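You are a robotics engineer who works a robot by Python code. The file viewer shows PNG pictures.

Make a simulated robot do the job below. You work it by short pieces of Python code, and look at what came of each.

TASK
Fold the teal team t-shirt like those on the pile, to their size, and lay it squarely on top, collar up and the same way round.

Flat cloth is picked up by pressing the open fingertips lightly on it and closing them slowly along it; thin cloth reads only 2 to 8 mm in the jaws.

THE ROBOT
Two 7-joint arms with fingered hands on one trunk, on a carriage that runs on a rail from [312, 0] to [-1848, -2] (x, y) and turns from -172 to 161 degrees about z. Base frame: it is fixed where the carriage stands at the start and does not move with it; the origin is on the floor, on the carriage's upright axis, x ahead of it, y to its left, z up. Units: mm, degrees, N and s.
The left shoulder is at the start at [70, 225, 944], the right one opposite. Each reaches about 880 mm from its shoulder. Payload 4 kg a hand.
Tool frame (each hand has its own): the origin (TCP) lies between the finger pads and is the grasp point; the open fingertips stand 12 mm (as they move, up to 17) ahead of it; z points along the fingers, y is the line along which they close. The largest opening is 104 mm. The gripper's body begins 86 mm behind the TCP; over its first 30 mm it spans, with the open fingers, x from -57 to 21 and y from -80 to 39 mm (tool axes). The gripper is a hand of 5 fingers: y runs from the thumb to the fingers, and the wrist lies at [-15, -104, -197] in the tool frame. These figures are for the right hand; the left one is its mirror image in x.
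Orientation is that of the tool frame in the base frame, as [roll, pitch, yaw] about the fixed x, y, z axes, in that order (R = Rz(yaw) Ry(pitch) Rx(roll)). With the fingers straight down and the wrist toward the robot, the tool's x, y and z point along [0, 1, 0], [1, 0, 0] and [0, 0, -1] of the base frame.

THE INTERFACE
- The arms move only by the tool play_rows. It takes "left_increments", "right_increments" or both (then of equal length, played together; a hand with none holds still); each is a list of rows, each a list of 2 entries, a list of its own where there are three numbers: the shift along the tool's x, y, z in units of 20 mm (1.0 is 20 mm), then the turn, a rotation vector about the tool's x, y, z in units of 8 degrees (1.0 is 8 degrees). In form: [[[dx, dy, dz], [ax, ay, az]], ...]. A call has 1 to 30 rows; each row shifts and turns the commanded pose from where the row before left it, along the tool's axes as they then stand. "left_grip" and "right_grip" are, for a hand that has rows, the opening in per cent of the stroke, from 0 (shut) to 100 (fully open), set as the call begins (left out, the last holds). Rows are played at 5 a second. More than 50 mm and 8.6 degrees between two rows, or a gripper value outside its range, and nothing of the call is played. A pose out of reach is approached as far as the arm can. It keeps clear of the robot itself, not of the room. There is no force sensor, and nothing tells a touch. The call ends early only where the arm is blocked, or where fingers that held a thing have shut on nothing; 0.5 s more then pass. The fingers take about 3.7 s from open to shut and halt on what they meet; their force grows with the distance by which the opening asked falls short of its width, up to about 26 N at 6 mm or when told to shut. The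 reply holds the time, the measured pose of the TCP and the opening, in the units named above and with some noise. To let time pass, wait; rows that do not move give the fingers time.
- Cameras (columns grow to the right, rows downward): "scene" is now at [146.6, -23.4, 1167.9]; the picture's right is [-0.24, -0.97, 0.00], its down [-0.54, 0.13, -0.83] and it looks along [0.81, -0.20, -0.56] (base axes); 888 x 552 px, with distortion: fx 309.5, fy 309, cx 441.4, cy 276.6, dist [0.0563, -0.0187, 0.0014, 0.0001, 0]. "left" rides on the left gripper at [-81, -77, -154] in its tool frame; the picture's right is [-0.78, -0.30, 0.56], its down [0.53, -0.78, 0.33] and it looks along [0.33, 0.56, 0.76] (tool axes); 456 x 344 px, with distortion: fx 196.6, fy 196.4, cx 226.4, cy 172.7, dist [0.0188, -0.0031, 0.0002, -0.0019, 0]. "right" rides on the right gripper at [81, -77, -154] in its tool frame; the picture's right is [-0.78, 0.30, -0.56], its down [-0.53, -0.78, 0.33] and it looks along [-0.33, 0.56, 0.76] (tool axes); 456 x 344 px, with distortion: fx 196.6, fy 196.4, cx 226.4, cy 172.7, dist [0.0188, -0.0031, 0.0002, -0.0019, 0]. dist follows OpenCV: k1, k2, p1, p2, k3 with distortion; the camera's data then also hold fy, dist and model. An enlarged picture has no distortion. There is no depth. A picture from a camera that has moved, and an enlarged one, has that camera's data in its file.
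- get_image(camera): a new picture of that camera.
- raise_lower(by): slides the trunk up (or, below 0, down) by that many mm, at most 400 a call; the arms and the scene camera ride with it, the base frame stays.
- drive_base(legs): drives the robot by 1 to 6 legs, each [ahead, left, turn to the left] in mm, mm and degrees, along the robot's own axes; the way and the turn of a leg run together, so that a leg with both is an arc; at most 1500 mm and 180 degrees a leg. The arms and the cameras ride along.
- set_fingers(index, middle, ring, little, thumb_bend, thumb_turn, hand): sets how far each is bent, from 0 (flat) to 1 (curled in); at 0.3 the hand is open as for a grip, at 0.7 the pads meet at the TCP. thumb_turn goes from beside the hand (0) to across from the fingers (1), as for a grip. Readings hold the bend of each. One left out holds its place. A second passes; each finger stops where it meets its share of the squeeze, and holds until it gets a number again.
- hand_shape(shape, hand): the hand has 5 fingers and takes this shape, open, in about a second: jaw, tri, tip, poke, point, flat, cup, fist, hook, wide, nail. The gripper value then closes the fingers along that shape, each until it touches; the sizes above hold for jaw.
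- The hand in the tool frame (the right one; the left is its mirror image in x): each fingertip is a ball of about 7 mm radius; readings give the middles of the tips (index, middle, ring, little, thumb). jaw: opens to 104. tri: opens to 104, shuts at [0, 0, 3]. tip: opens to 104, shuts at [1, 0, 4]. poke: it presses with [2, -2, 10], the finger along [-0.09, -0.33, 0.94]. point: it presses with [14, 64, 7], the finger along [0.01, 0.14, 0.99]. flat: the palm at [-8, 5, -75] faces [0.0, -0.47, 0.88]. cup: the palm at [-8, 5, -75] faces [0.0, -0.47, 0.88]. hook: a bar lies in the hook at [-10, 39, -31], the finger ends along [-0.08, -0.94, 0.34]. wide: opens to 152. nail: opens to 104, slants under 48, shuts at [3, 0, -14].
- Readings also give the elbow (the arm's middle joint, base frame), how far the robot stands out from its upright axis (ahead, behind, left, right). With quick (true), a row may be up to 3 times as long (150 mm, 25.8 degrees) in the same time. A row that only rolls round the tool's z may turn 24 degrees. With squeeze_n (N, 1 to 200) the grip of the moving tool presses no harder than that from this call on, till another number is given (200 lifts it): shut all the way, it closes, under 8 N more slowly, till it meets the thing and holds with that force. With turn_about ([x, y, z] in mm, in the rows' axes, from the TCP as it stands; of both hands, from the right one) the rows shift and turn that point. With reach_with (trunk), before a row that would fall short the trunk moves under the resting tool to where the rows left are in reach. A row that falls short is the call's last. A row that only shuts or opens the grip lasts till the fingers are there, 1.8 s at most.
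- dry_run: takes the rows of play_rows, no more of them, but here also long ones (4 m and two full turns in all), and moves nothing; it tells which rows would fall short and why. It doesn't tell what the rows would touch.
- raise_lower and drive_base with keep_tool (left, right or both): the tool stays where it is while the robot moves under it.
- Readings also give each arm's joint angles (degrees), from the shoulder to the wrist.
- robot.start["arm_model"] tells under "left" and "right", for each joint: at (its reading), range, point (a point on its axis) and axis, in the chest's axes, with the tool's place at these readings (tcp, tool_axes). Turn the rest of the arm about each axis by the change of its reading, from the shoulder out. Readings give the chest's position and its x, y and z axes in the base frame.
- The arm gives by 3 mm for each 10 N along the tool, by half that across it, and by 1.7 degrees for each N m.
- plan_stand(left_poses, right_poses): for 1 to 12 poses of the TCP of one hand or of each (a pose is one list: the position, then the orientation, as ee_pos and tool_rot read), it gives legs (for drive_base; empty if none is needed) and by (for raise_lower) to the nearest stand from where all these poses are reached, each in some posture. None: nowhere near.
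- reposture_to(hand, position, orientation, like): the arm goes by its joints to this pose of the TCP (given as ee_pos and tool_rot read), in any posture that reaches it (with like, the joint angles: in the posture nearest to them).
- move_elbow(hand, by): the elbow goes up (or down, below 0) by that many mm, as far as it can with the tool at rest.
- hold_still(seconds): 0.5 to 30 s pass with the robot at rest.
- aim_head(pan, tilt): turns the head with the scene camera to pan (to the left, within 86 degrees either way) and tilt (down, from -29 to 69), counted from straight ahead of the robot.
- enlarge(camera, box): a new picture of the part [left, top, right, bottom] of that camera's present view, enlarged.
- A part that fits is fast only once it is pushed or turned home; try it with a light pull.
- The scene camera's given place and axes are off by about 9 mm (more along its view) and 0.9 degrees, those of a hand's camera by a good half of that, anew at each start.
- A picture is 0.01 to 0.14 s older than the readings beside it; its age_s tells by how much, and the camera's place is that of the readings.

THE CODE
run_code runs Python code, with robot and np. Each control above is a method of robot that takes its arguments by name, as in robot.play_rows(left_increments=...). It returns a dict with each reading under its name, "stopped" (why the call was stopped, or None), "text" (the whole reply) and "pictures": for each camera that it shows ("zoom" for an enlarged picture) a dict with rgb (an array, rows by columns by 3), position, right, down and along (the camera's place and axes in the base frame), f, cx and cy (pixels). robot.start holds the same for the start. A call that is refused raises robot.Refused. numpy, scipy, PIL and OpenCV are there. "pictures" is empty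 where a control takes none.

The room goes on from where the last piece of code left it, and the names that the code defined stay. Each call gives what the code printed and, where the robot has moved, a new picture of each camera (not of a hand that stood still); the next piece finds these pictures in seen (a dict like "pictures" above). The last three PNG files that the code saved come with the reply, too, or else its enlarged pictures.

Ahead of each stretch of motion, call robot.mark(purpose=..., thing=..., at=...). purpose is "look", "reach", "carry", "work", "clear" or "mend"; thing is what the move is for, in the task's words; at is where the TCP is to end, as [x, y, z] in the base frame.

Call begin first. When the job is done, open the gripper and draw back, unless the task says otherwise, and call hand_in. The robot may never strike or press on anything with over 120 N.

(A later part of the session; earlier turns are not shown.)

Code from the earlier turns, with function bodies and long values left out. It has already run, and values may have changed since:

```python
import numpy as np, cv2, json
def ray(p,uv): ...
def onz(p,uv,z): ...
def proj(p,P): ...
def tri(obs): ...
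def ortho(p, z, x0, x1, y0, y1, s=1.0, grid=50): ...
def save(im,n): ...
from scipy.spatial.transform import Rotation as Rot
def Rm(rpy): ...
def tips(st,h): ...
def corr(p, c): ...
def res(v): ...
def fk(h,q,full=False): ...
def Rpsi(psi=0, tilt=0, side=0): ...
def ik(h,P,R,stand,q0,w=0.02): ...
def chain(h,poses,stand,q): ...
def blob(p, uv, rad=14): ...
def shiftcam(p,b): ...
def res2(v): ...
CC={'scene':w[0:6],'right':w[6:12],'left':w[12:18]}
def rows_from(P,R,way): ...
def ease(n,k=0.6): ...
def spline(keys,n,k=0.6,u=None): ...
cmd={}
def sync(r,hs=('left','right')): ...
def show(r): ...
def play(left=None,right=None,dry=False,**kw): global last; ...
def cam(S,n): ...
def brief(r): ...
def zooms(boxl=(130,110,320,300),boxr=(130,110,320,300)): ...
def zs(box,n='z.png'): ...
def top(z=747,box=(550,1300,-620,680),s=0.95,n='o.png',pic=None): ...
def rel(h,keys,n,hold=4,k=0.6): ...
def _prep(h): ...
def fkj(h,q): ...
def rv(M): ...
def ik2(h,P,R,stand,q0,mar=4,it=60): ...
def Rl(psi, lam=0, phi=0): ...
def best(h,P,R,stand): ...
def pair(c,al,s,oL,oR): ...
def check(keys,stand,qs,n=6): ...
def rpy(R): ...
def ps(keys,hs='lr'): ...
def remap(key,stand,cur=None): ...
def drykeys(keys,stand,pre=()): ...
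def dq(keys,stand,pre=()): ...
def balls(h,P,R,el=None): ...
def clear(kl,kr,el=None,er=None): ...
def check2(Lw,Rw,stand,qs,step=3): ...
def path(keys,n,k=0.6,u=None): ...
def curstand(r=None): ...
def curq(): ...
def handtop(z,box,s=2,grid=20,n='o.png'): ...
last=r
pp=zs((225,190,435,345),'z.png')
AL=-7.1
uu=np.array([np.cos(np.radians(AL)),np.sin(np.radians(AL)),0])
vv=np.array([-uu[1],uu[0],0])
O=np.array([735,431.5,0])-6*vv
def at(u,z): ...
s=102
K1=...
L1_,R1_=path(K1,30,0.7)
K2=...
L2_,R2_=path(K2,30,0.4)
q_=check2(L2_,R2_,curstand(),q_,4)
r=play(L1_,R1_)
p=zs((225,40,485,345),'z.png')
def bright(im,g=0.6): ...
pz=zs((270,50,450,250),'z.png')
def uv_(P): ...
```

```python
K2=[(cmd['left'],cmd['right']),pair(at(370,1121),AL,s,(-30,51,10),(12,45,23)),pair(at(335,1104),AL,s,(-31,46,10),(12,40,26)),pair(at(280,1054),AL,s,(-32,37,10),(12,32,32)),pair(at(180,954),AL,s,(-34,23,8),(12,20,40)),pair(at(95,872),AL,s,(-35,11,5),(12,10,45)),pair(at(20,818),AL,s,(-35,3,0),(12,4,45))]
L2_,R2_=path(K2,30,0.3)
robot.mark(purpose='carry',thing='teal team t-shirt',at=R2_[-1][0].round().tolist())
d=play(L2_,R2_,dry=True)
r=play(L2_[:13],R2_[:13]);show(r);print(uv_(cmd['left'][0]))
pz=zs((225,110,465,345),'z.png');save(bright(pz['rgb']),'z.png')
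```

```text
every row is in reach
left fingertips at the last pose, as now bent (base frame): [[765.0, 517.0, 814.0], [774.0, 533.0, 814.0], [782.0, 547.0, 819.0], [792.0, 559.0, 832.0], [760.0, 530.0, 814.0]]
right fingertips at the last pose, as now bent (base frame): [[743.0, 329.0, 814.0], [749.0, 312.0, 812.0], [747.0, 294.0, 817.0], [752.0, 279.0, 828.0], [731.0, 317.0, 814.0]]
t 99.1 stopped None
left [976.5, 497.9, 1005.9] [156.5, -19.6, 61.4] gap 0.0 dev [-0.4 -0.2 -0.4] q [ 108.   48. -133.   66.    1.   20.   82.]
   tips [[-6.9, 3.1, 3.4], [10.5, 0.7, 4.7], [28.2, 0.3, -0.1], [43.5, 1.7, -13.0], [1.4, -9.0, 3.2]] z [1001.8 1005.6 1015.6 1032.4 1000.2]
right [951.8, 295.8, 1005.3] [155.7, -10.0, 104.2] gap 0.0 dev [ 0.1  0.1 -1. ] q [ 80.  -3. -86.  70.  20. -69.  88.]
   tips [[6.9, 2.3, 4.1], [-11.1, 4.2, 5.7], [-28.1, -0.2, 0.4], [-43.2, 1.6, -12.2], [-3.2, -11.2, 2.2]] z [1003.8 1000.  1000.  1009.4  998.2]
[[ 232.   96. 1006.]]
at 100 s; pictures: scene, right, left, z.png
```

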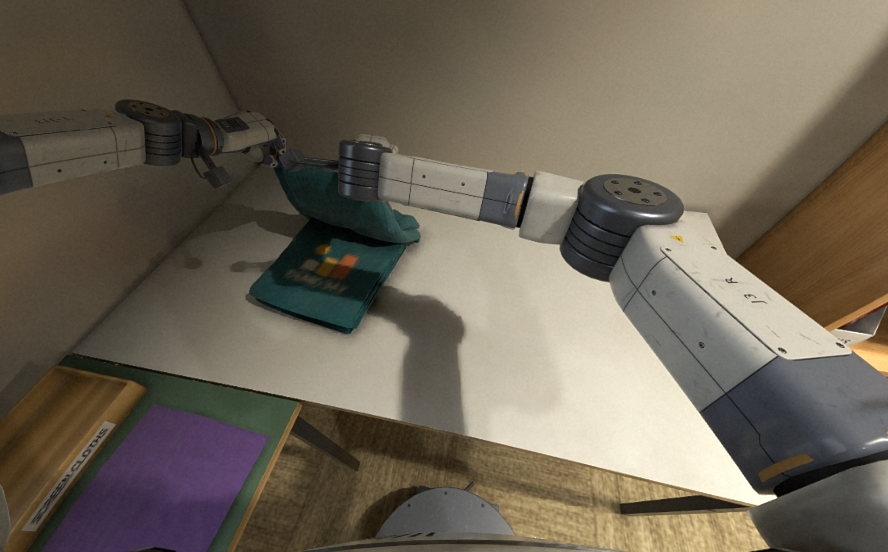

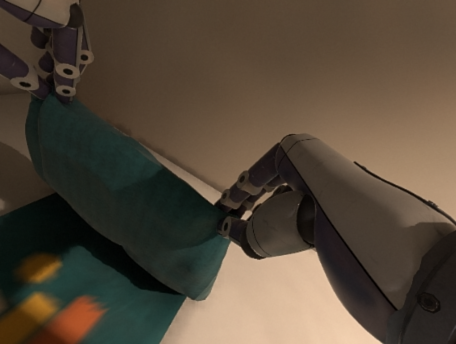

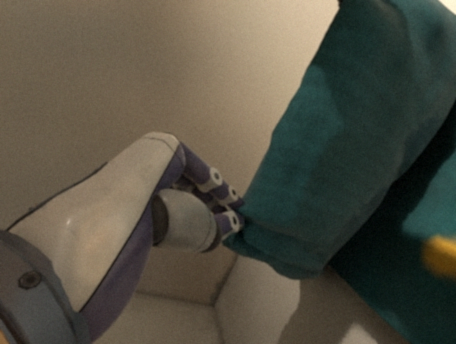

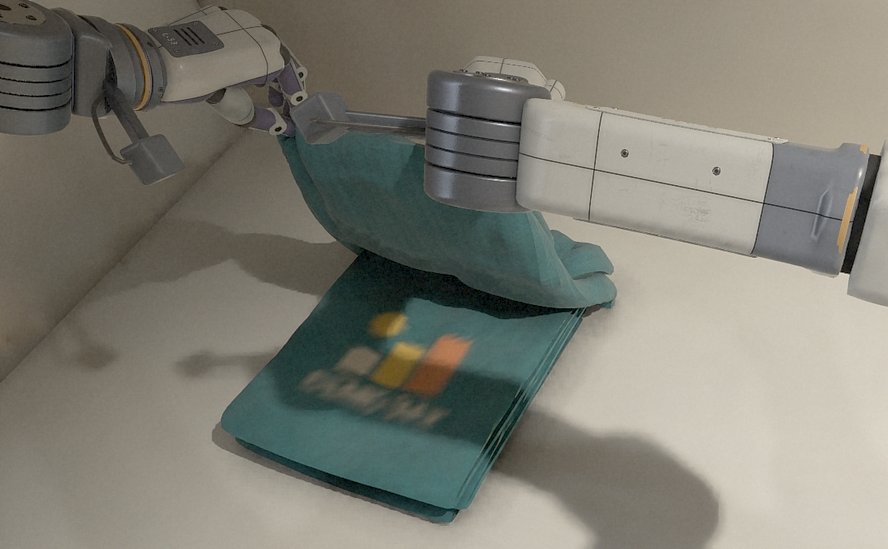

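```python
for z in (790,805,820): print(z,uv_(onz(pz,[(615,300),(590,308),(612,268),(595,243),(360,252),(335,237)],z)).tolist())
pr=cam(seen,'right');pl=cam(seen,'left')
print('R',[uv_(onz(pr,[(205,299),(27,140)],z)).tolist() for z in(800,830,860)])
print('L',[uv_(onz(pl,[(305,279)],z)).tolist() for z in(800,830,860)])
```

```text
790 [[301.0, -181.0, 790.0], [280.0, -159.0, 790.0], [349.0, -159.0, 790.0], [384.0, -123.0, 790.0], [278.0, 142.0, 790.0], [292.0, 186.0, 790.0]]
805 [[287.0, -187.0, 805.0], [267.0, -166.0, 805.0], [334.0, -165.0, 805.0], [368.0, -130.0, 805.0], [265.0, 127.0, 805.0], [278.0, 171.0, 805.0]]
820 [[274.0, -194.0, 820.0], [254.0, -172.0, 820.0], [319.0, -172.0, 820.0], [353.0, -138.0, 820.0], [252.0, 113.0, 820.0], [265.0, 156.0, 820.0]]
R [[[275.0, -170.0, 800.0], [310.0, 263.0, 800.0]], [[258.0, -163.0, 830.0], [289.0, 230.0, 830.0]], [[241.0, -156.0, 860.0], [269.0, 197.0, 860.0]]]
L [[[286.0, 179.0, 800.0]], [[263.0, 165.0, 830.0]], [[240.0, 150.0, 860.0]]]
at 100 s; pictures: none, as the robot has not moved
```

```python
r=play(L2_[13:],R2_[13:]);show(r);print(uv_(cmd['left'][0]),uv_(cmd['right'][0]))
pz=zs((205,170,465,365),'z.png');save(bright(pz['rgb']),'z.png')
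PILE=np.array([[760,566],[1076,526],[1085,448],[1062,385],[1068,307],[1040,257],[718,297]],float)
def ovl(p,z,n='o.png',box=(660,1180,170,650),s=1.8):
    im=bright(ortho(p,z,*box,s=s,grid=20))
    cv2.polylines(im,[np.c_[(box[3]-PILE[:,1])*s,(box[1]-PILE[:,0])*s].astype(np.int32)],True,(255,0,255),1)
    if n: save(im,n)
    return im
a=ovl(cam(seen,'left'),808,None,s=1.3);b=ovl(cam(seen,'right'),808,None,s=1.3);save(np.hstack([a,b]),'o.png')
```

```text
t 103.9 stopped None
left [766.4, 524.2, 817.7] [177.4, -1.9, 55.3] gap 0.0 dev [-0.3 -0.1 -0.3] q [  91.   68. -126.   79.  -36.   30.  107.]
   tips [[-6.9, 3.1, 3.4], [10.5, 0.7, 4.7], [28.2, 0.3, -0.1], [43.5, 1.7, -13.0], [1.4, -9.0, 3.2]] z [814.2 813.4 818.7 832.2 814.1]
right [741.9, 321.9, 818.1] [176.4, -2.1, 102.1] gap 0.0 dev [0.4 0.  0.1] q [ 61. -16. -93.  72.  21. -85.  93.]
   tips [[6.9, 2.3, 4.1], [-11.0, 3.0, 6.6], [-28.1, -0.2, 0.4], [-43.2, 1.6, -12.2], [-1.7, -11.2, 3.2]] z [814.4 811.3 816.7 828.8 814.1]
[[ 20.  96. 818.]] [[  20. -108.  818.]]
at 105 s; pictures: scene, right, left, z.png, o.png
```

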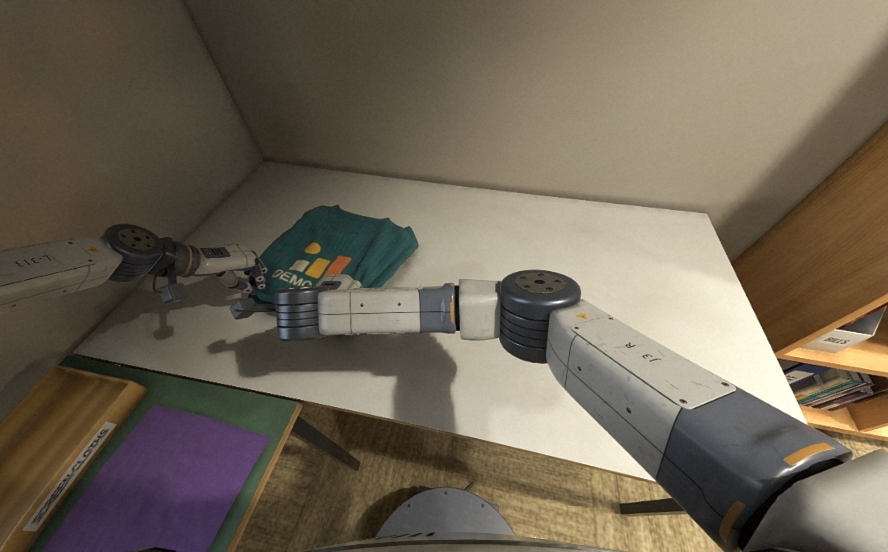

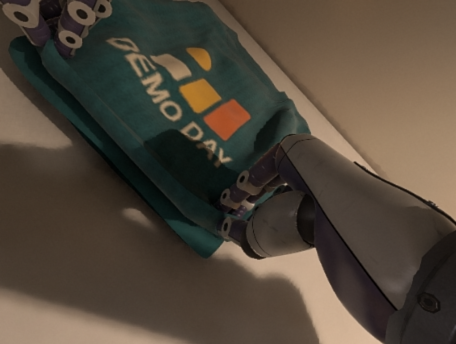

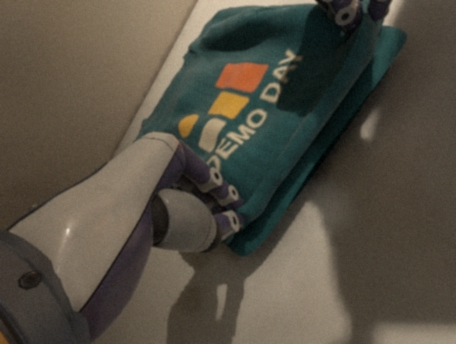

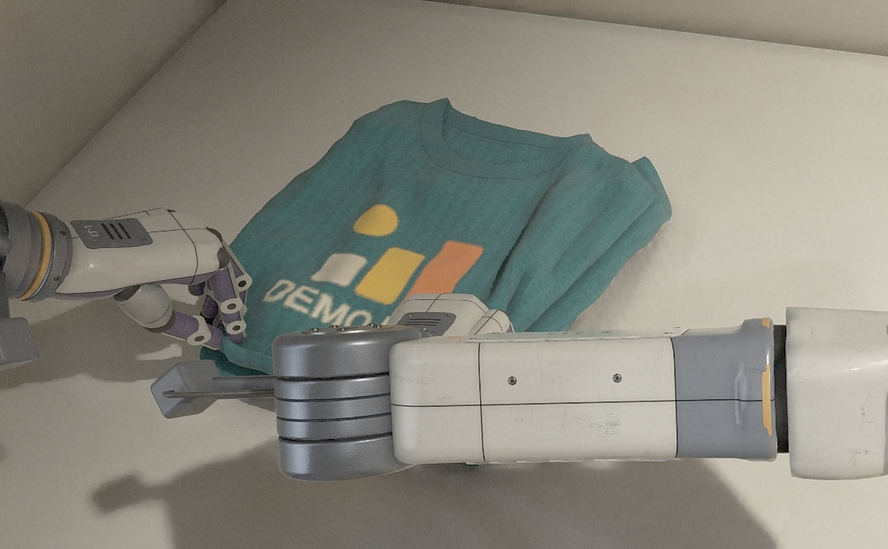

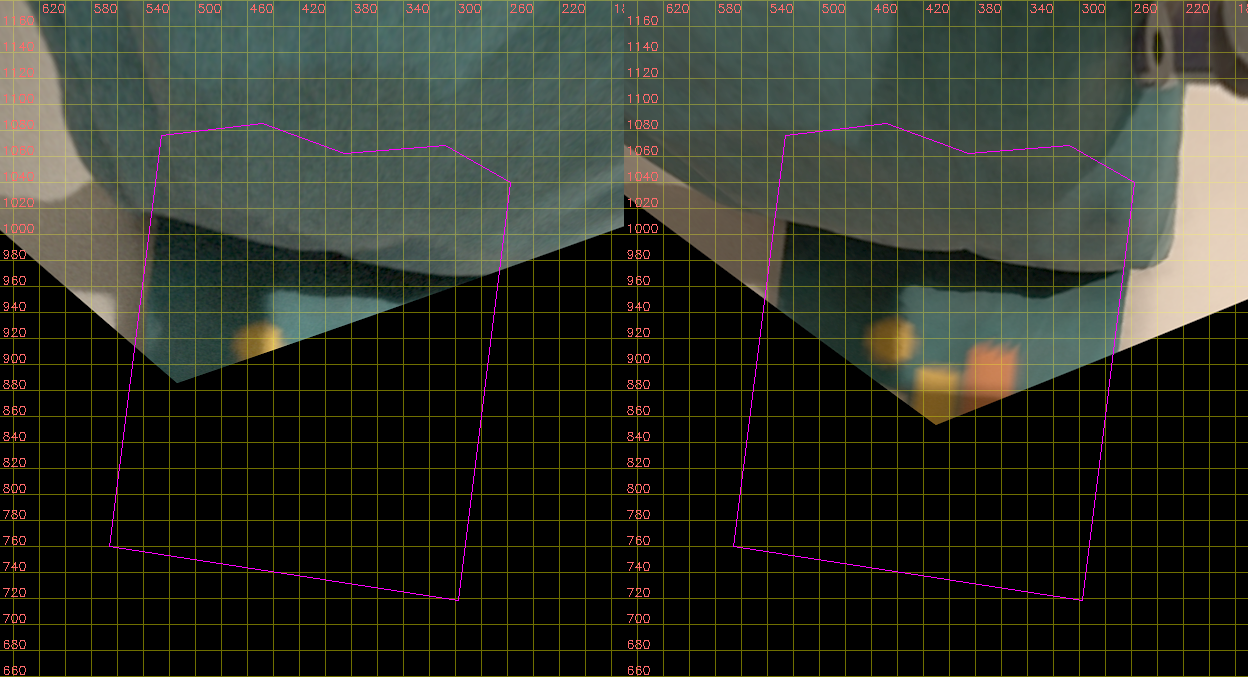

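```python
a=ovl(cam(seen,'left'),812,None,s=1.3);b=ovl(cam(seen,'right'),812,None,s=1.3);save(np.hstack([a,b]),'o.png')
ovl(pz,808,'o2.png')
sv=cam(seen,'scene');print('dot',tri([(pz,(377,220)),(cam(seen,'right'),(200,58))]))
print('orange',tri([(pz,(483,248)),(cam(seen,'right'),(251,117)),(cam(seen,'left'),(268,66))]))
zooms((130,0,456,280),(0,0,330,280))
```

```text
dot (array([899. , 456.8, 821.1]), [0.2, 0.2])
orange (array([863.8, 351.1, 816.8]), [21.1, 15.8, 35.0])
at 105 s; pictures: o.png, o2.png, h.png
```

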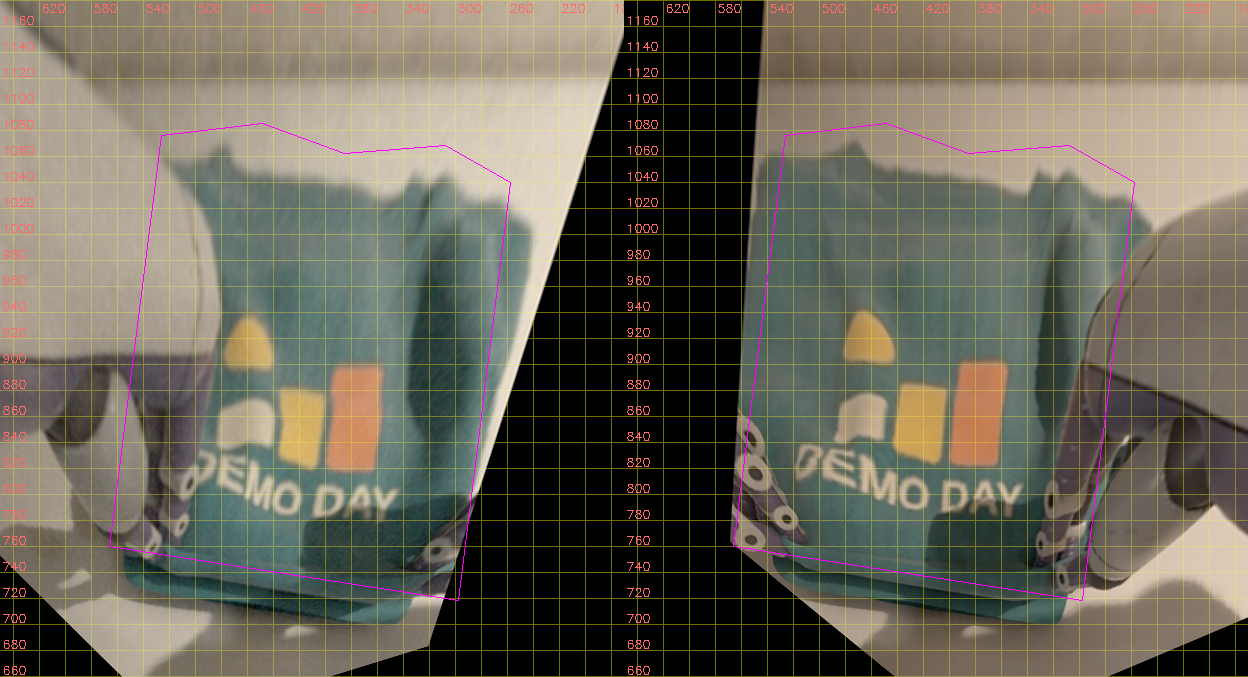

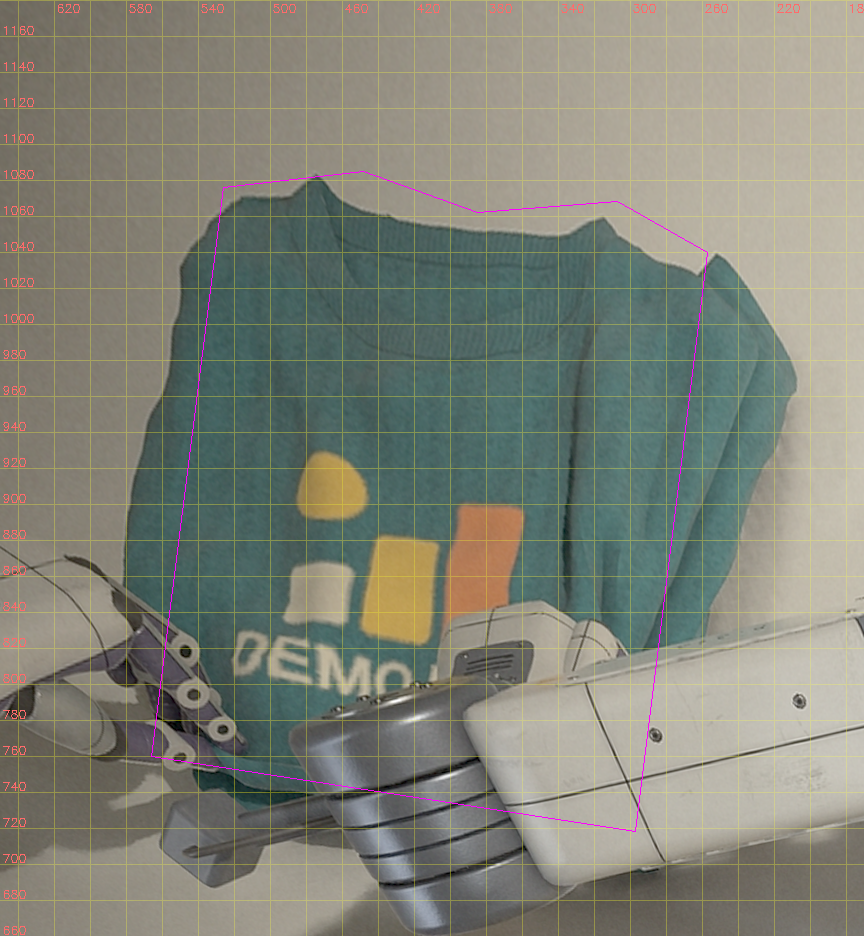

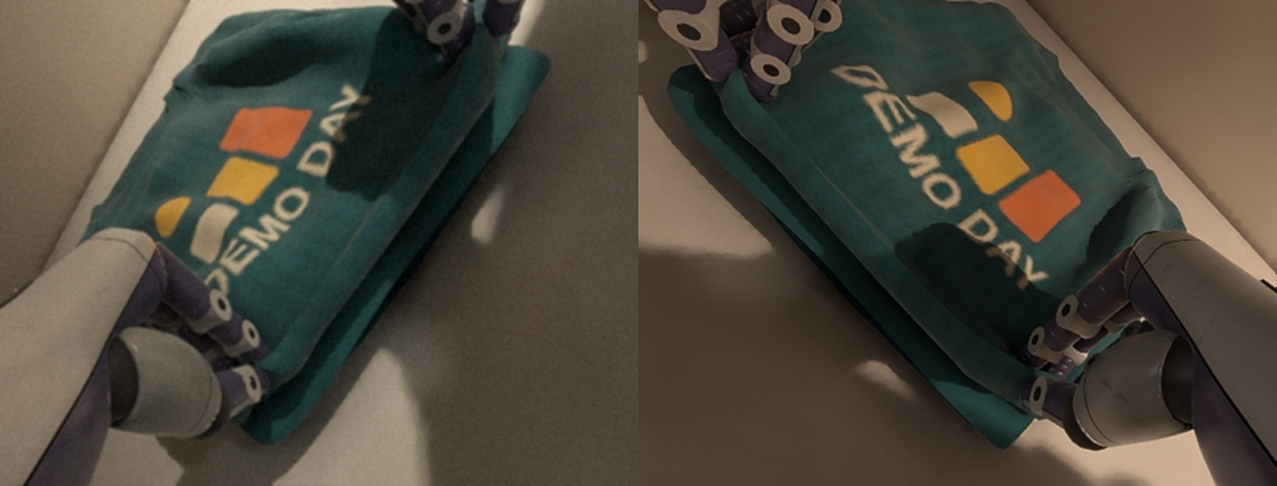

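```python
robot.mark(purpose='clear',thing='teal team t-shirt',at=[770,110,900])
def off(h,d,R=None): return (cmd[h][0]+np.array(d,float),cmd[h][1] if R is None else R)
a1,b1=off('left',-7*uu+[0,0,2]),off('right',-7*uu+[0,0,2])
L=spline([cmd['left'],a1],4,0)+spline([a1,off('left',-12*uu+[0,0,35]),off('left',[-15,35,85]),off('left',[-20,90,110],Rl(-25,3,0))],12,0.6)
R=spline([cmd['right'],b1],4,0)+spline([b1,off('right',-12*uu+[0,0,35]),off('right',[0,-60,80]),off('right',[40,-230,95],Rl(20,4,45))],12,0.6)
d=play(L,R,dry=True)
r=play(L,R,left_grip=35,right_grip=35);show(r)
pz=zs((215,175,455,355),'z.png');save(bright(pz['rgb']),'z.png');ovl(pz,808,'o2.png')
```

```text
every row is in reach
left fingertips at the last pose, as now bent (base frame): [[746.0, 607.0, 924.0], [752.0, 624.0, 924.0], [758.0, 640.0, 928.0], [766.0, 653.0, 942.0], [739.0, 619.0, 924.0]]
right fingertips at the last pose, as now bent (base frame): [[782.0, 99.0, 910.0], [790.0, 83.0, 907.0], [791.0, 65.0, 912.0], [798.0, 51.0, 924.0], [771.0, 86.0, 909.0]]
t 108.8 stopped None
left [745.9, 614.3, 928.1] [177.2, -1.4, 65.0] gap 34.8 dev [-0.8  0.   0.1] q [ 105.   77. -123.   76.  -49.   46.  122.]
   tips [[-6.1, 24.9, 4.0], [10.6, 25.1, 4.5], [28.7, 25.4, -0.6], [43.4, 27.4, -12.1], [0.1, -26.3, 3.8]] z [925.2 925.1 930.6 942.6 923. ]
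right [781.7, 91.5, 912.9] [176.3, -1.9, 110.1] gap 38.0 dev [ 0.2 -0.4 -0.1] q [ 70.  27. -86. 121.  31. -87.  84.]
   tips [[5.8, 26.3, 4.3], [-11.0, 25.6, 3.1], [-28.0, 26.2, 0.1], [-41.4, 27.4, -12.4], [0.4, -25.5, 2.6]] z [910.5 911.1 913.6 925.7 908.7]
at 109 s; pictures: scene, right, left, z.png, o2.png
```

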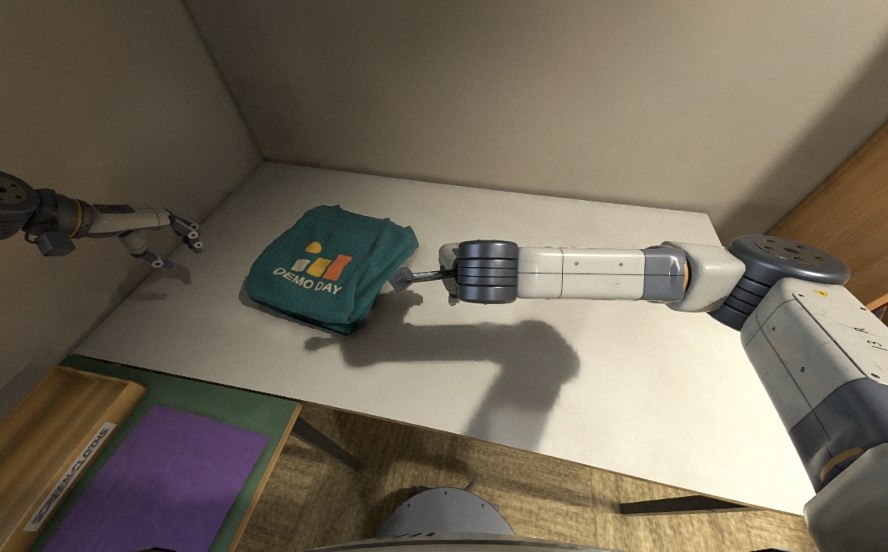

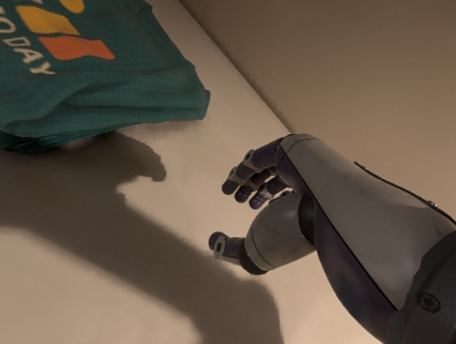

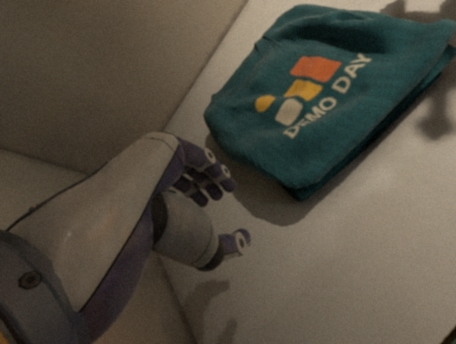

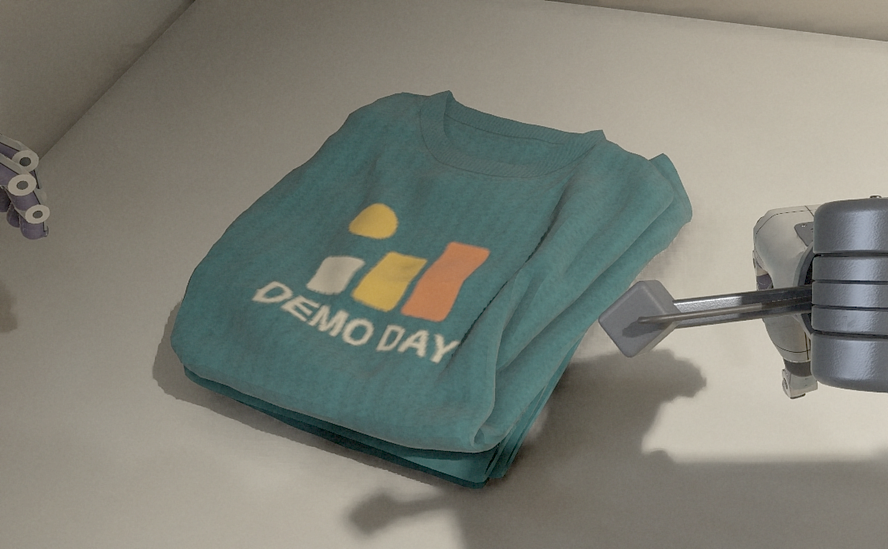

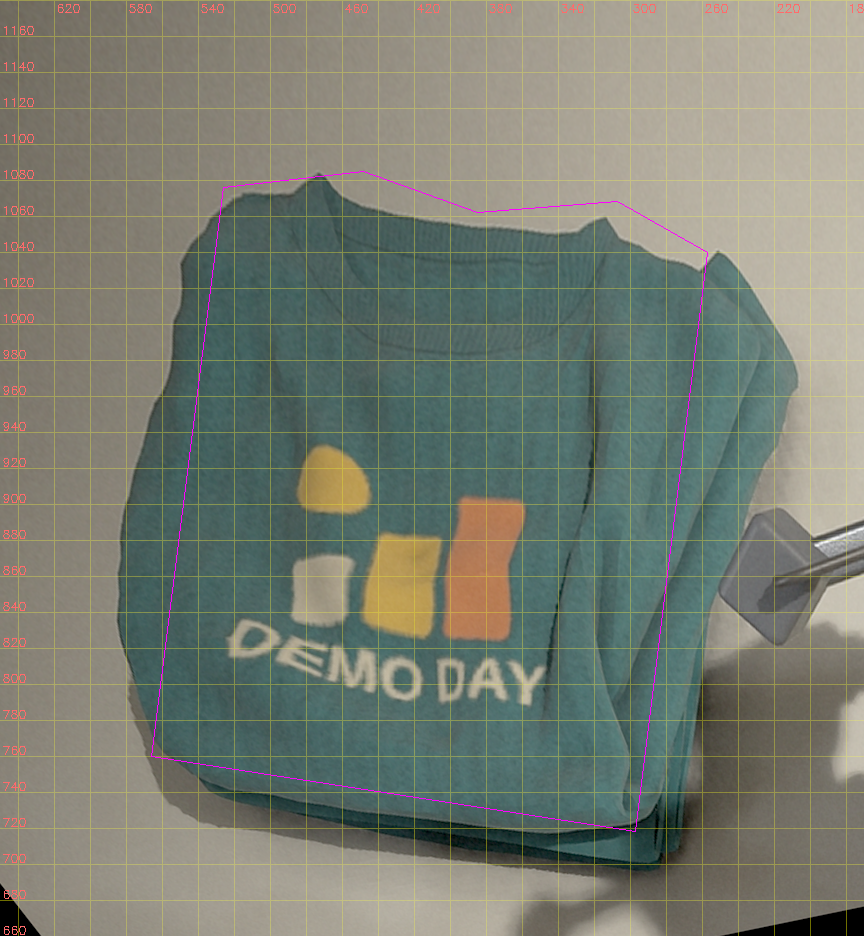

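```python
def hz(h,box,n,k=2):
    p=robot.enlarge(camera=h,box=list(box))['pictures']['zoom'];q=corr(p,CC[h])
    q=dict(q);q['rgb']=cv2.resize(p['rgb'],None,fx=k,fy=k,interpolation=cv2.INTER_CUBIC);q['f']=p['f']*k;q['cx']=(p['cx']+.5)*k-.5;q['cy']=(p['cy']+.5)*k-.5
    save(bright(q['rgb']),n);return q
qr_=hz('right',(0,0,230,172),'r.png');ql_=hz('left',(190,0,456,210),'l.png')
pz2=zs((330,200,440,335),'z.png');save(bright(pz2['rgb']),'z.png')
```

```text
at 109 s; pictures: r.png, l.png, z.png
```

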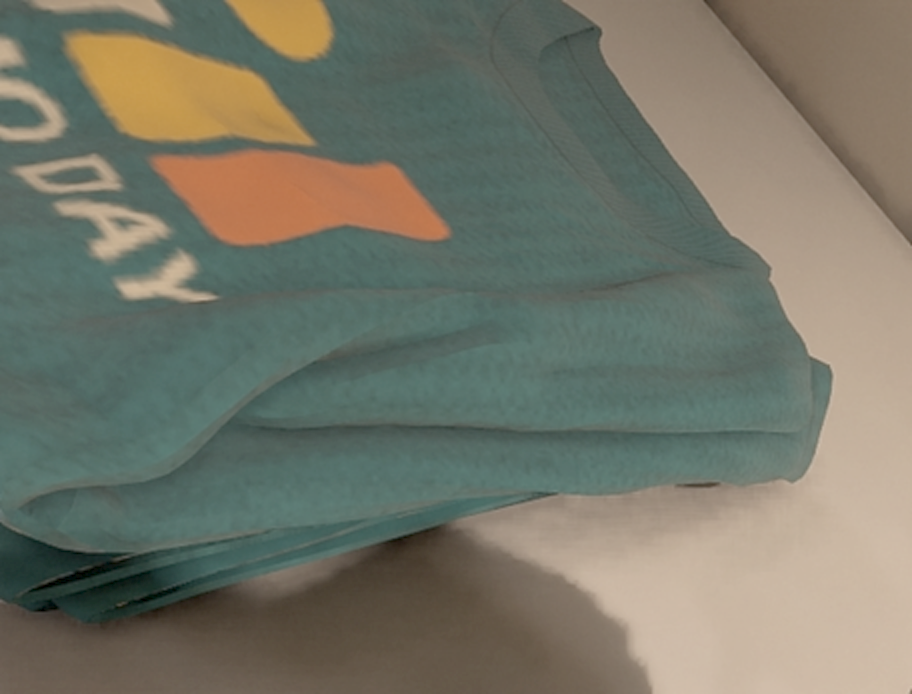

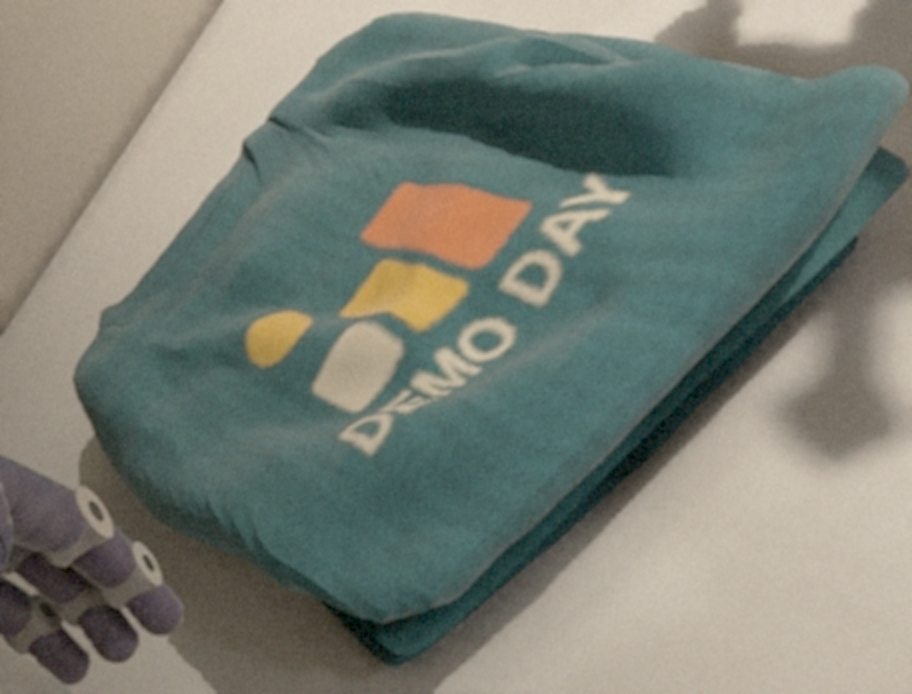

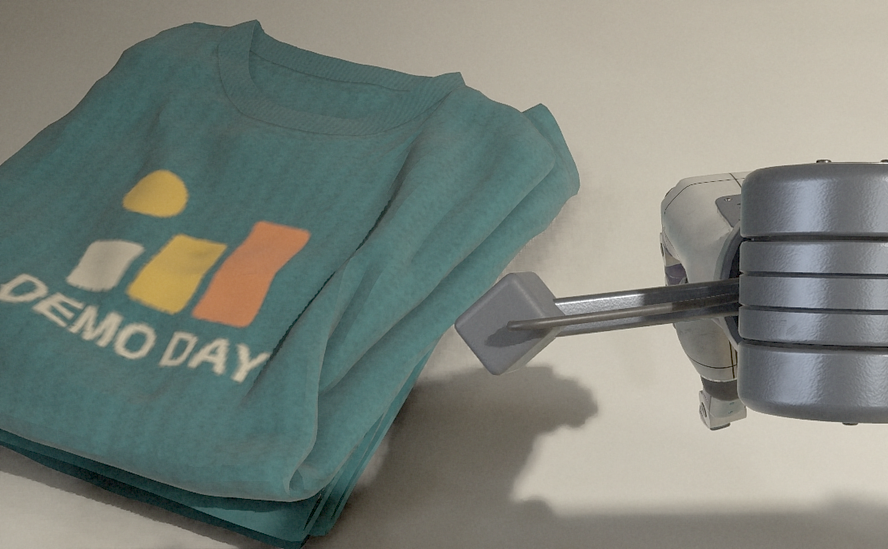

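```python
def T_(n,*o):
    X,e=tri(list(o));print(n,X,uv_(X)[0],e)
T_('hem far tip',(pz2,(541,103)),(qr_,(831,368)))
T_('hem outer',(pz2,(579,190)),(qr_,(797,481)))
T_('chest sh',(pz2,(556,160)),(qr_,(808,428)))
T_('chest/hem cross',(pz2,(522,111)),(qr_,(808,355)))
T_('neck R',(pz2,(460,72)),(qr_,(770,270)))
T_('neck L',(pz2,(257,19)),(qr_,(600,30)),(ql_,(101,313)))
T_('orange far R',(pz2,(309,234)),(qr_,(451,238)),(ql_,(404,183)))
T_('orange near L',(pz2,(195,315)),(qr_,(150,157)),(ql_,(475,269)))
T_('white near L',(pz2,(68,280)),(ql_,(358,413)))
T_('D',(pz,(252,298)),(ql_,(372,456)))
T_('fold inner R',(pz2,(292,490)),(qr_,(20,508)))
T_('ridge',(pz2,(355,270)),(qr_,(320,358)))
T_('NL corner',(pz,(185,362)),(ql_,(385,620)))
T_('NR corner',(pz2,(310,497)),(ql_,(905,85)))
print('left silhouettes (scene)',[uv_(onz(pz,[(185,290),(235,220),(300,165),(350,113),(400,93)],z)).tolist() for z in (800,815)])
print('left silhouettes (left cam)',[uv_(onz(ql_,[(330,597),(240,556),(160,518),(95,435),(76,375)],z)).tolist() for z in (790,805)])
```

```text
hem far tip [1044.3  250.9  804.3] [ 329. -141.  804.] [1.2, 1.2]
hem outer [1003.3  217.4  769.1] [ 293. -179.  769.] [0.1, 0.1]
chest sh [987.8 225.3 811.3] [ 276. -173.  811.] [0.8, 0.8]
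chest/hem cross [1029.3  259.6  809.2] [ 313. -134.  809.] [1.0, 1.0]
neck R [1069.3  317.1  798.7] [346. -72. 799.] [0.6, 0.6]
neck L [1092.4  477.4  801.3] [349.  90. 801.] [0.6, 0.9, 0.3]
orange far R [897.7 356.5 811.8] [171. -54. 812.] [1.2, 1.5, 0.5]
orange near L [824.5 399.  813.8] [ 93. -21. 814.] [1.6, 1.3, 0.5]
white near L [831.6 481.5 814. ] [ 90.  62. 814.] [0.8, 0.8]
D [799.8 502.8 831.8] [ 55.  79. 832.] [1.4, 1.4]
fold inner R [730.1 302.2 807.3] [  11. -129.  807.] [1.1, 1.1]
ridge [774.2 252.9 922.6] [  61. -172.  923.] [16.5, 16.5]
NL corner [764.  556.1 791.3] [ 13. 127. 791.] [3.7, 3.7]
NR corner [728.9 292.7 801.8] [  11. -138.  802.] [0.9, 0.9]
left silhouettes (scene) [[[64.0, 165.0, 800.0], [141.0, 176.0, 800.0], [215.0, 164.0, 800.0], [290.0, 162.0, 800.0], [330.0, 133.0, 800.0]], [[56.0, 150.0, 815.0], [131.0, 161.0, 815.0], [204.0, 149.0, 815.0], [277.0, 147.0, 815.0], [316.0, 119.0, 815.0]]]
left silhouettes (left cam) [[[46.0, 136.0, 790.0], [103.0, 151.0, 790.0], [168.0, 168.0, 790.0], [273.0, 160.0, 790.0], [340.0, 138.0, 790.0]], [[38.0, 136.0, 805.0], [92.0, 150.0, 805.0], [153.0, 166.0, 805.0], [252.0, 159.0, 805.0], [316.0, 137.0, 805.0]]]
at 109 s; pictures: none, as the robot has not moved
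```

```python
from scipy.ndimage import gaussian_filter, uniform_filter
def samp(p,P):
    d=P-np.array(p['position']);a=d@np.array(p['along'])
    U=(d@np.array(p['right'])/a*p['f']+p['cx']).astype(np.float32);V=(d@np.array(p['down'])/a*p['f']+p['cy']).astype(np.float32)
    g=p['g'];im=cv2.remap(g,U,V,cv2.INTER_LINEAR,borderMode=cv2.BORDER_REPLICATE)
    return im,((U>1)&(U<g.shape[1]-2)&(V>1)&(V<g.shape[0]-2)&(a>0))
def grab(c,box,n=4):
    ims=[]
    for i in range(n):
        p=robot.enlarge(camera=c,box=list(box))['pictures']['zoom'];ims.append(p['rgb'].astype(np.float32))
    q=corr(p,CC[c]);m=np.mean(ims,0);q['rgb']=m.astype(np.uint8);q['g']=np.log(m.sum(2)+10).astype(np.float32);return q
O0=np.array([735,431.5,0.])
def sweep(pairs,zs_=np.arange(760,865,1.5),sg=7):
    us=np.arange(380,-30,-1.);vs=np.arange(210,-215,-1.);U,V=np.meshgrid(us,vs,indexing='ij')
    B=O0+U[...,None]*uu+V[...,None]*vv;S=[]
    for z in zs_:
        P=B+[0,0,z];sc=0;w=0
        for a,b in pairs:
            A,ma=samp(a,P);Bq,mb=samp(b,P)
            A=gaussian_filter(A,1)-gaussian_filter(A,6);Bq=gaussian_filter(Bq,1)-gaussian_filter(Bq,6)
            n=gaussian_filter(A*Bq,sg)/np.sqrt(gaussian_filter(A*A,sg)*gaussian_filter(Bq*Bq,sg)+1e-10)
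            m=ma&mb;sc=sc+n*m;w=w+m
        S.append(sc/np.maximum(w,1))
    S=np.array(S);return zs_[S.argmax(0)],S.max(0),us,vs
def showh(Z,C,us,vs,n='hm.png',th=0.4):
    im=cv2.applyColorMap(np.clip((Z-780)/75*255,0,255).astype(np.uint8),cv2.COLORMAP_TURBO)[...,::-1].copy();im[C<th]=60
    im=cv2.resize(im,None,fx=2,fy=2,interpolation=cv2.INTER_NEAREST)
    cv2.rectangle(im,(int((210-136)*2),int((380-340)*2)),(int((210+136)*2),380*2),(255,255,255),1)
    for u in range(10,350,40):
        for v_ in range(-170,180,30):
            i,j=380-u,210-v_
            if C[i,j]>th:cv2.putText(im,'%d'%(Z[i,j]-790),(j*2-8,i*2+4),0,0.42,(0,0,0),1)
    save(im,n)
gs=grab('scene',(235,190,425,345));gr=grab('right',(0,0,230,172));gl=grab('left',(190,0,456,210))
Z,Cf,us,vs=sweep([(gs,gr),(gs,gl)]);showh(Z,Cf,us,vs)
```

```text
at 109 s; pictures: hm.png
```

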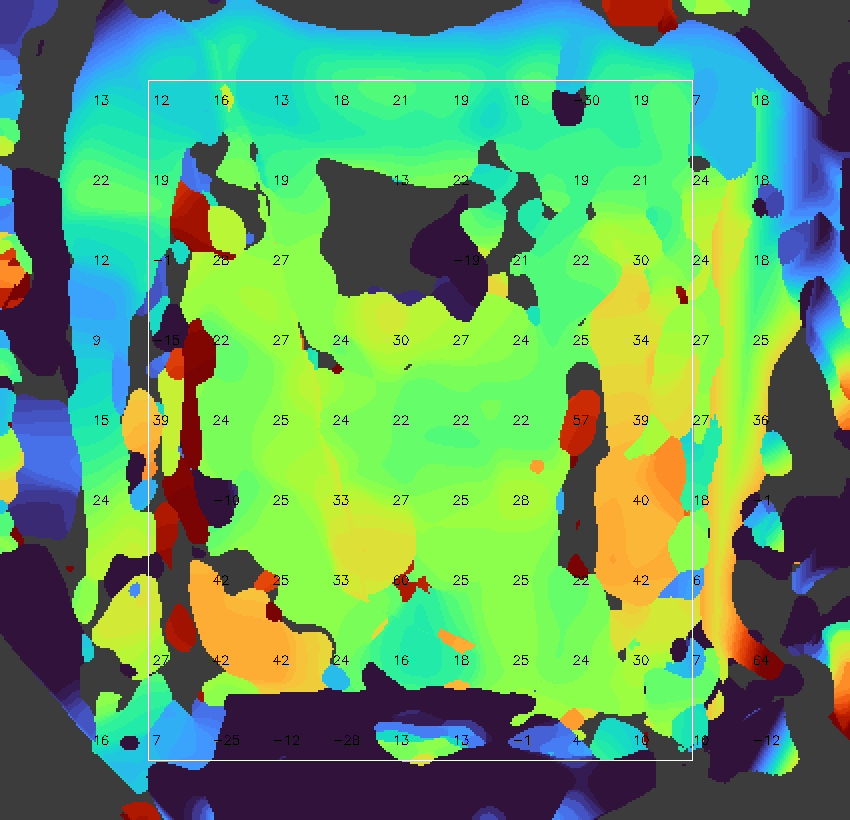

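```python
def flatR(h,yaw=0,roll=20,pitch=5):
    # fingers along the pile's length, palm toward its middle; yaw>0: tips turned inward; roll>0: little-finger edge leads; pitch>0: tips down
    m=1 if h=='right' else -1
    F=uu.copy();N=m*vv;Z_=np.array([0,0,1.])
    a=np.radians(roll);N,Z_=N*np.cos(a)+Z_*np.sin(a),Z_*np.cos(a)-N*np.sin(a)
    M=np.stack([m*Z_,0.882*F-0.471*N,0.471*F+0.882*N],1);U_,_,Vt=np.linalg.svd(M);M=U_@Vt
    return Rot.from_euler('z',m*yaw,degrees=True).as_matrix()@Rot.from_rotvec(vv*np.radians(pitch)).as_matrix()@M
def PB(u,v,z): return O0+u*uu+v*vv+[0,0,z]
def flatpose(h,u,v,z,tip,**k):
    R=flatR(h,**k);return (PB(u,v,z)-R@np.array(tip),R)
tipR=[-50,80,-42];tipL=[50,80,-42]
for h,v0,v1,u_,tip in(('right',-215,-120,305,tipR),('left',205,125,280,tipL)):
    q=curq()[h=='right'];print(h,np.linalg.det(flatR(h)))
    way=spline([cmd[h],flatpose(h,u_-30,v0*1.1,850,tip),flatpose(h,u_,v0,790,tip),flatpose(h,u_,v1,800,tip)],15,0)
    for i,(P,R) in enumerate(way):
        q,e,el=ik2(h,P,R,curstand(),q,2)
        if i%2==0:print(P.round(),'e%.0f'%e,q.round(),'elbow',el.round(),'wrist',(P+R@[-15 if h=='right' else 15,-104,-197]).round())
    d=play(**{h:way},dry=True)
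```

```text
right 1.0000000000000007
[806. 114. 917.] e0 [ 65.  29. -83. 118.  25. -79.  92.] elbow [ 725. -296. 1068.] wrist [ 696.   23. 1090.]
[850. 152. 923.] e0 [ 54.  29. -76. 112.   6. -64. 112.] elbow [ 696. -301. 1016.] wrist [ 717.   18. 1043.]
[889. 184. 926.] e0 [ 40.  22. -67. 102. -19. -52. 138.] elbow [ 650. -271.  950.] wrist [728.  39. 980.]
[922. 209. 927.] e0 [ 26.   6. -53.  86. -53. -41. 170.] elbow [ 583. -194.  895.] wrist [735.  88. 918.]
[951. 226. 918.] e25 [ 14. -21. -19.  76. -77. -16. 170.] elbow [487. -63. 892.] wrist [750. 138. 877.]
[973. 237. 867.] e44 [ 18. -21. -15.  67. -76. -12. 170.] elbow [508. -60. 899.] wrist [772. 149. 827.]
[982. 272. 868.] e53 [ 23. -21. -19.  61. -73. -16. 170.] elbow [532. -53. 910.] wrist [781. 184. 827.]
[985. 333. 877.] e69 [ 31. -21. -28.  54. -64. -23. 170.] elbow [567. -43. 933.] wrist [784. 245. 836.]
right hand would fall short: row 8, 9, 10, 11, 12, 13, 14, 15 (row 8: the arm would meet the robot's body; short by 8.0 mm and 7.0 degrees; the last pose is in reach with the trunk moved by -150.0 mm; with reach_with the robot looks for a place from which the rows are in reach)
right fingertips at the last pose, as now bent (base frame): [[1009.0, 320.0, 877.0], [1008.0, 326.0, 861.0], [1005.0, 328.0, 844.0], [998.0, 324.0, 828.0], [966.0, 349.0, 883.0]]
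left 1.0000000000000009
[781. 613. 928.] e0 [  98.   68. -120.   60.  -30.   53.  119.] elbow [ 408.  566. 1203.] wrist [ 683.  703. 1107.]
[841. 607. 928.] e7 [  80.   49. -113.   20.   -6.   75.  124.] elbow [ 512.  519. 1145.] wrist [ 735.  749. 1063.]
[892. 598. 928.] e38 [  74.   47. -108.   20.    8.   70.  140.] elbow [ 514.  512. 1120.] wrist [ 767.  768. 1002.]
[932. 588. 927.] e51 [  68.   44. -106.   20.   25.   65.  155.] elbow [ 519.  500. 1092.] wrist [783. 753. 938.]
[962. 576. 926.] e48 [  63.   40. -105.   20.   41.   61.  167.] elbow [ 527.  483. 1068.] wrist [789. 711. 886.]
[985. 561. 876.] e67 [  62.   37. -111.   20.   50.   57.  162.] elbow [ 536.  468. 1053.] wrist [812. 696. 835.]
[987. 530. 867.] e58 [  62.   34. -117.   20.   57.   58.  159.] elbow [ 544.  457. 1049.] wrist [814. 665. 827.]
[978. 474. 877.] e29 [  62.   31. -120.   20.   61.   62.  157.] elbow [ 554.  444. 1043.] wrist [804. 608. 836.]
left hand would fall short: row 3, 4, 5, 6, 7, 8, 9, 10, 11, 12, 13, 14, 15 (row 3: the arm is stretched; short by 4.0 mm and 2.0 degrees; the last pose is in reach with the trunk moved by -100.0 mm; with reach_with the robot looks for a place from which the rows are in reach)
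left fingertips at the last pose, as now bent (base frame): [[1003.0, 481.0, 877.0], [1001.0, 475.0, 861.0], [997.0, 473.0, 844.0], [992.0, 480.0, 827.0], [955.0, 463.0, 883.0]]
at 109 s; pictures: scene
```

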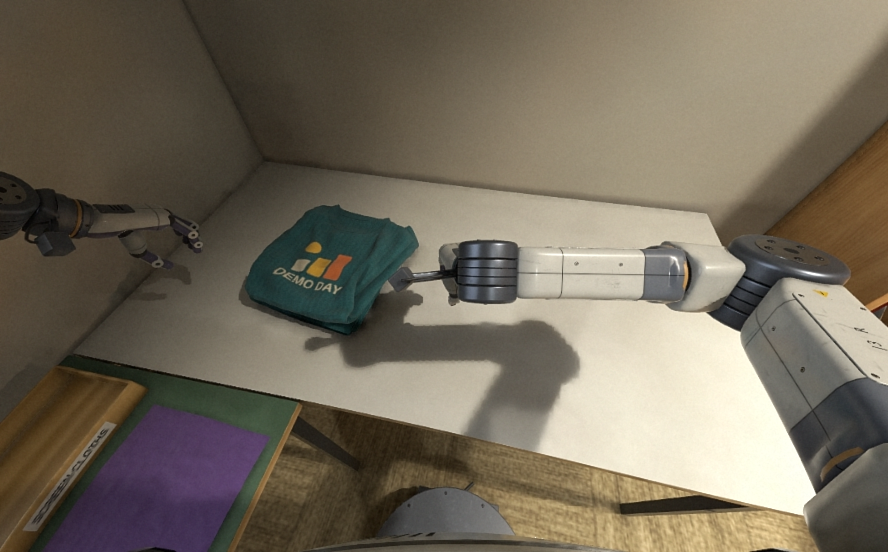

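```python
q0=curq();st_=curstand()
for zc in (950,1020,1080):
  for hd in (11.5,18):
    for roll,pitch in ((20,5),(5,5),(-10,5),(5,20)):
        out=[]
        for h,v0,v1,u_,tip in(('right',-215,-112,305,tipR),('left',200,118,280,tipL)):
            q=q0[h=='right'];k=dict(roll=roll,pitch=pitch)
            way=spline([cmd[h],flatpose(h,u_-40,v0*1.05,850,tip,**k),flatpose(h,u_,v0,785,tip,**k),flatpose(h,u_,v1,800,tip,**k)],15,0,u=[0,8,11,15])
            es=[]
            for P,R in way:
                q,e,el=ik2(h,P,R,(308,hd,zc),q,3);es.append(e)
            out.append((h[0],round(max(es[:8])),round(max(es[8:])),q.round().astype(int).tolist(),int(el[2])))
        print(zc,hd,roll,pitch,out)
```

```text
950 11.5 20 5 [('r', 0, 18, [48, -20, -42, 64, -49, -46, 169], 751), ('l', 24, 19, [101, 44, -144, 53, 66, 56, 160], 982)]
950 11.5 5 5 [('r', 0, 0, [59, -18, -58, 57, -37, -55, 169], 794), ('l', 0, 5, [100, 47, -134, 56, 49, 48, 154], 977)]
950 11.5 -10 5 [('r', 0, 0, [68, -16, -70, 54, -18, -60, 160], 835), ('l', 0, 0, [88, 53, -104, 59, 11, 38, 162], 937)]
950 11.5 5 20 [('r', 0, 0, [69, -16, -62, 55, -9, -61, 167], 845), ('l', 42, 40, [108, 43, -144, 57, 44, 42, 169], 1015)]
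950 18 20 5 [('r', 0, 3, [43, -20, -32, 68, -60, -44, 169], 729), ('l', 43, 39, [97, 32, -144, 43, 69, 58, 165], 968)]
950 18 5 5 [('r', 0, 0, [59, -7, -59, 66, -33, -61, 169], 786), ('l', 9, 17, [96, 35, -132, 46, 50, 50, 158], 966)]
950 18 -10 5 [('r', 0, 0, [67, -6, -70, 64, -17, -66, 160], 826), ('l', 0, 12, [89, 40, -107, 50, 14, 41, 161], 938)]
950 18 5 20 [('r', 0, 0, [68, -6, -62, 65, -8, -67, 168], 833), ('l', 63, 59, [105, 32, -144, 50, 49, 44, 169], 1009)]
1020 11.5 20 5 [('r', 0, 30, [41, -20, -39, 63, -54, -40, 169], 793), ('l', 10, 22, [90, 40, -144, 45, 72, 61, 157], 1005)]
1020 11.5 5 5 [('r', 0, 8, [49, -20, -49, 53, -50, -46, 169], 823), ('l', 0, 15, [71, 48, -87, 49, 11, 45, 165], 942)]
1020 11.5 -10 5 [('r', 0, 0, [61, -18, -70, 47, -28, -54, 166], 872), ('l', 0, 9, [77, 50, -98, 53, 13, 40, 154], 966)]
1020 11.5 5 20 [('r', 0, 0, [61, -18, -58, 51, -21, -55, 169], 872), ('l', 27, 27, [99, 40, -144, 49, 45, 48, 169], 1047)]
1020 18 20 5 [('r', 0, 18, [36, -20, -28, 67, -64, -38, 169], 775), ('l', 27, 34, [86, 27, -144, 33, 72, 63, 164], 982)]
1020 18 5 5 [('r', 0, 0, [46, -14, -46, 60, -52, -50, 169], 803), ('l', 10, 28, [74, 35, -90, 38, 10, 49, 167], 939)]
1020 18 -10 5 [('r', 0, 0, [61, -8, -70, 58, -26, -61, 165], 861), ('l', 0, 21, [77, 37, -97, 43, 9, 44, 157], 956)]
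1020 18 5 20 [('r', 0, 0, [59, -8, -58, 61, -19, -61, 169], 856), ('l', 45, 43, [96, 29, -144, 42, 49, 49, 169], 1034)]
1080 11.5 20 5 [('r', 0, 44, [37, -20, -36, 60, -57, -34, 169], 837), ('l', 16, 34, [70, 40, -105, 32, 40, 58, 164], 980)]
1080 11.5 5 5 [('r', 0, 22, [44, -20, -46, 51, -55, -40, 169], 862), ('l', 5, 28, [70, 42, -99, 38, 28, 52, 155], 986)]
1080 11.5 -10 5 [('r', 0, 6, [54, -20, -64, 41, -40, -48, 169], 903), ('l', 0, 21, [72, 45, -100, 44, 20, 45, 146], 996)]
1080 11.5 5 20 [('r', 0, 5, [53, -20, -51, 46, -32, -47, 169], 900), ('l', 27, 27, [90, 37, -144, 41, 51, 51, 165], 1064)]
1080 18 20 5 [('r', 0, 32, [32, -20, -25, 65, -66, -32, 169], 822), ('l', 27, 46, [70, 26, -107, 20, 38, 61, 169], 969)]
1080 18 5 5 [('r', 0, 8, [38, -20, -31, 55, -69, -38, 169], 840), ('l', 16, 40, [68, 27, -84, 21, 8, 57, 164], 962)]
1080 18 -10 5 [('r', 0, 0, [53, -11, -65, 50, -38, -54, 169], 889), ('l', 8, 33, [72, 31, -99, 31, 16, 50, 151], 984)]
1080 18 5 20 [('r', 0, 0, [51, -12, -50, 56, -32, -53, 169], 880), ('l', 32, 40, [86, 25, -144, 30, 51, 53, 169], 1043)]
at 109 s; pictures: none, as the robot has not moved
```

```python
robot.mark(purpose='mend',thing='teal team t-shirt',at=[985,110,830])
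r=robot.raise_lower(by=-110,keep_tool='both');last=r;sync(r)
r=robot.hand_shape(shape='flat',hand='right');last=r;show(r);print(curstand())
```

```text
t 111.7 stopped None
left [746.1, 614.4, 927.9] [177.2, -1.4, 65.0] gap 34.8 dev [-0.2  0.1 -0.3] q [ 118.   79. -118.   77.  -58.   60.  133.]
   tips [[-6.1, 24.9, 4.0], [10.6, 25.1, 4.5], [28.7, 25.4, -0.6], [43.4, 27.4, -12.1], [0.1, -26.3, 3.8]] z [925.  924.9 930.4 942.4 922.8]
right [781.4, 92.2, 913.4] [176.3, -1.8, 110.0] gap 0.0 dev [-0.1 -0.1 -0.4] q [ 80.  26. -76. 123.  46. -96.  81.]
   tips [[12.3, 95.4, -22.7], [-11.1, 102.9, -15.6], [-31.9, 93.4, -18.9], [-53.5, 73.1, -33.1], [44.3, 53.1, -44.8]] z [942.6 935.2 937.3 949.4 962.9]
(307.6, np.float64(11.531298109784752), 1084.5)
at 112 s; pictures: scene, right
```

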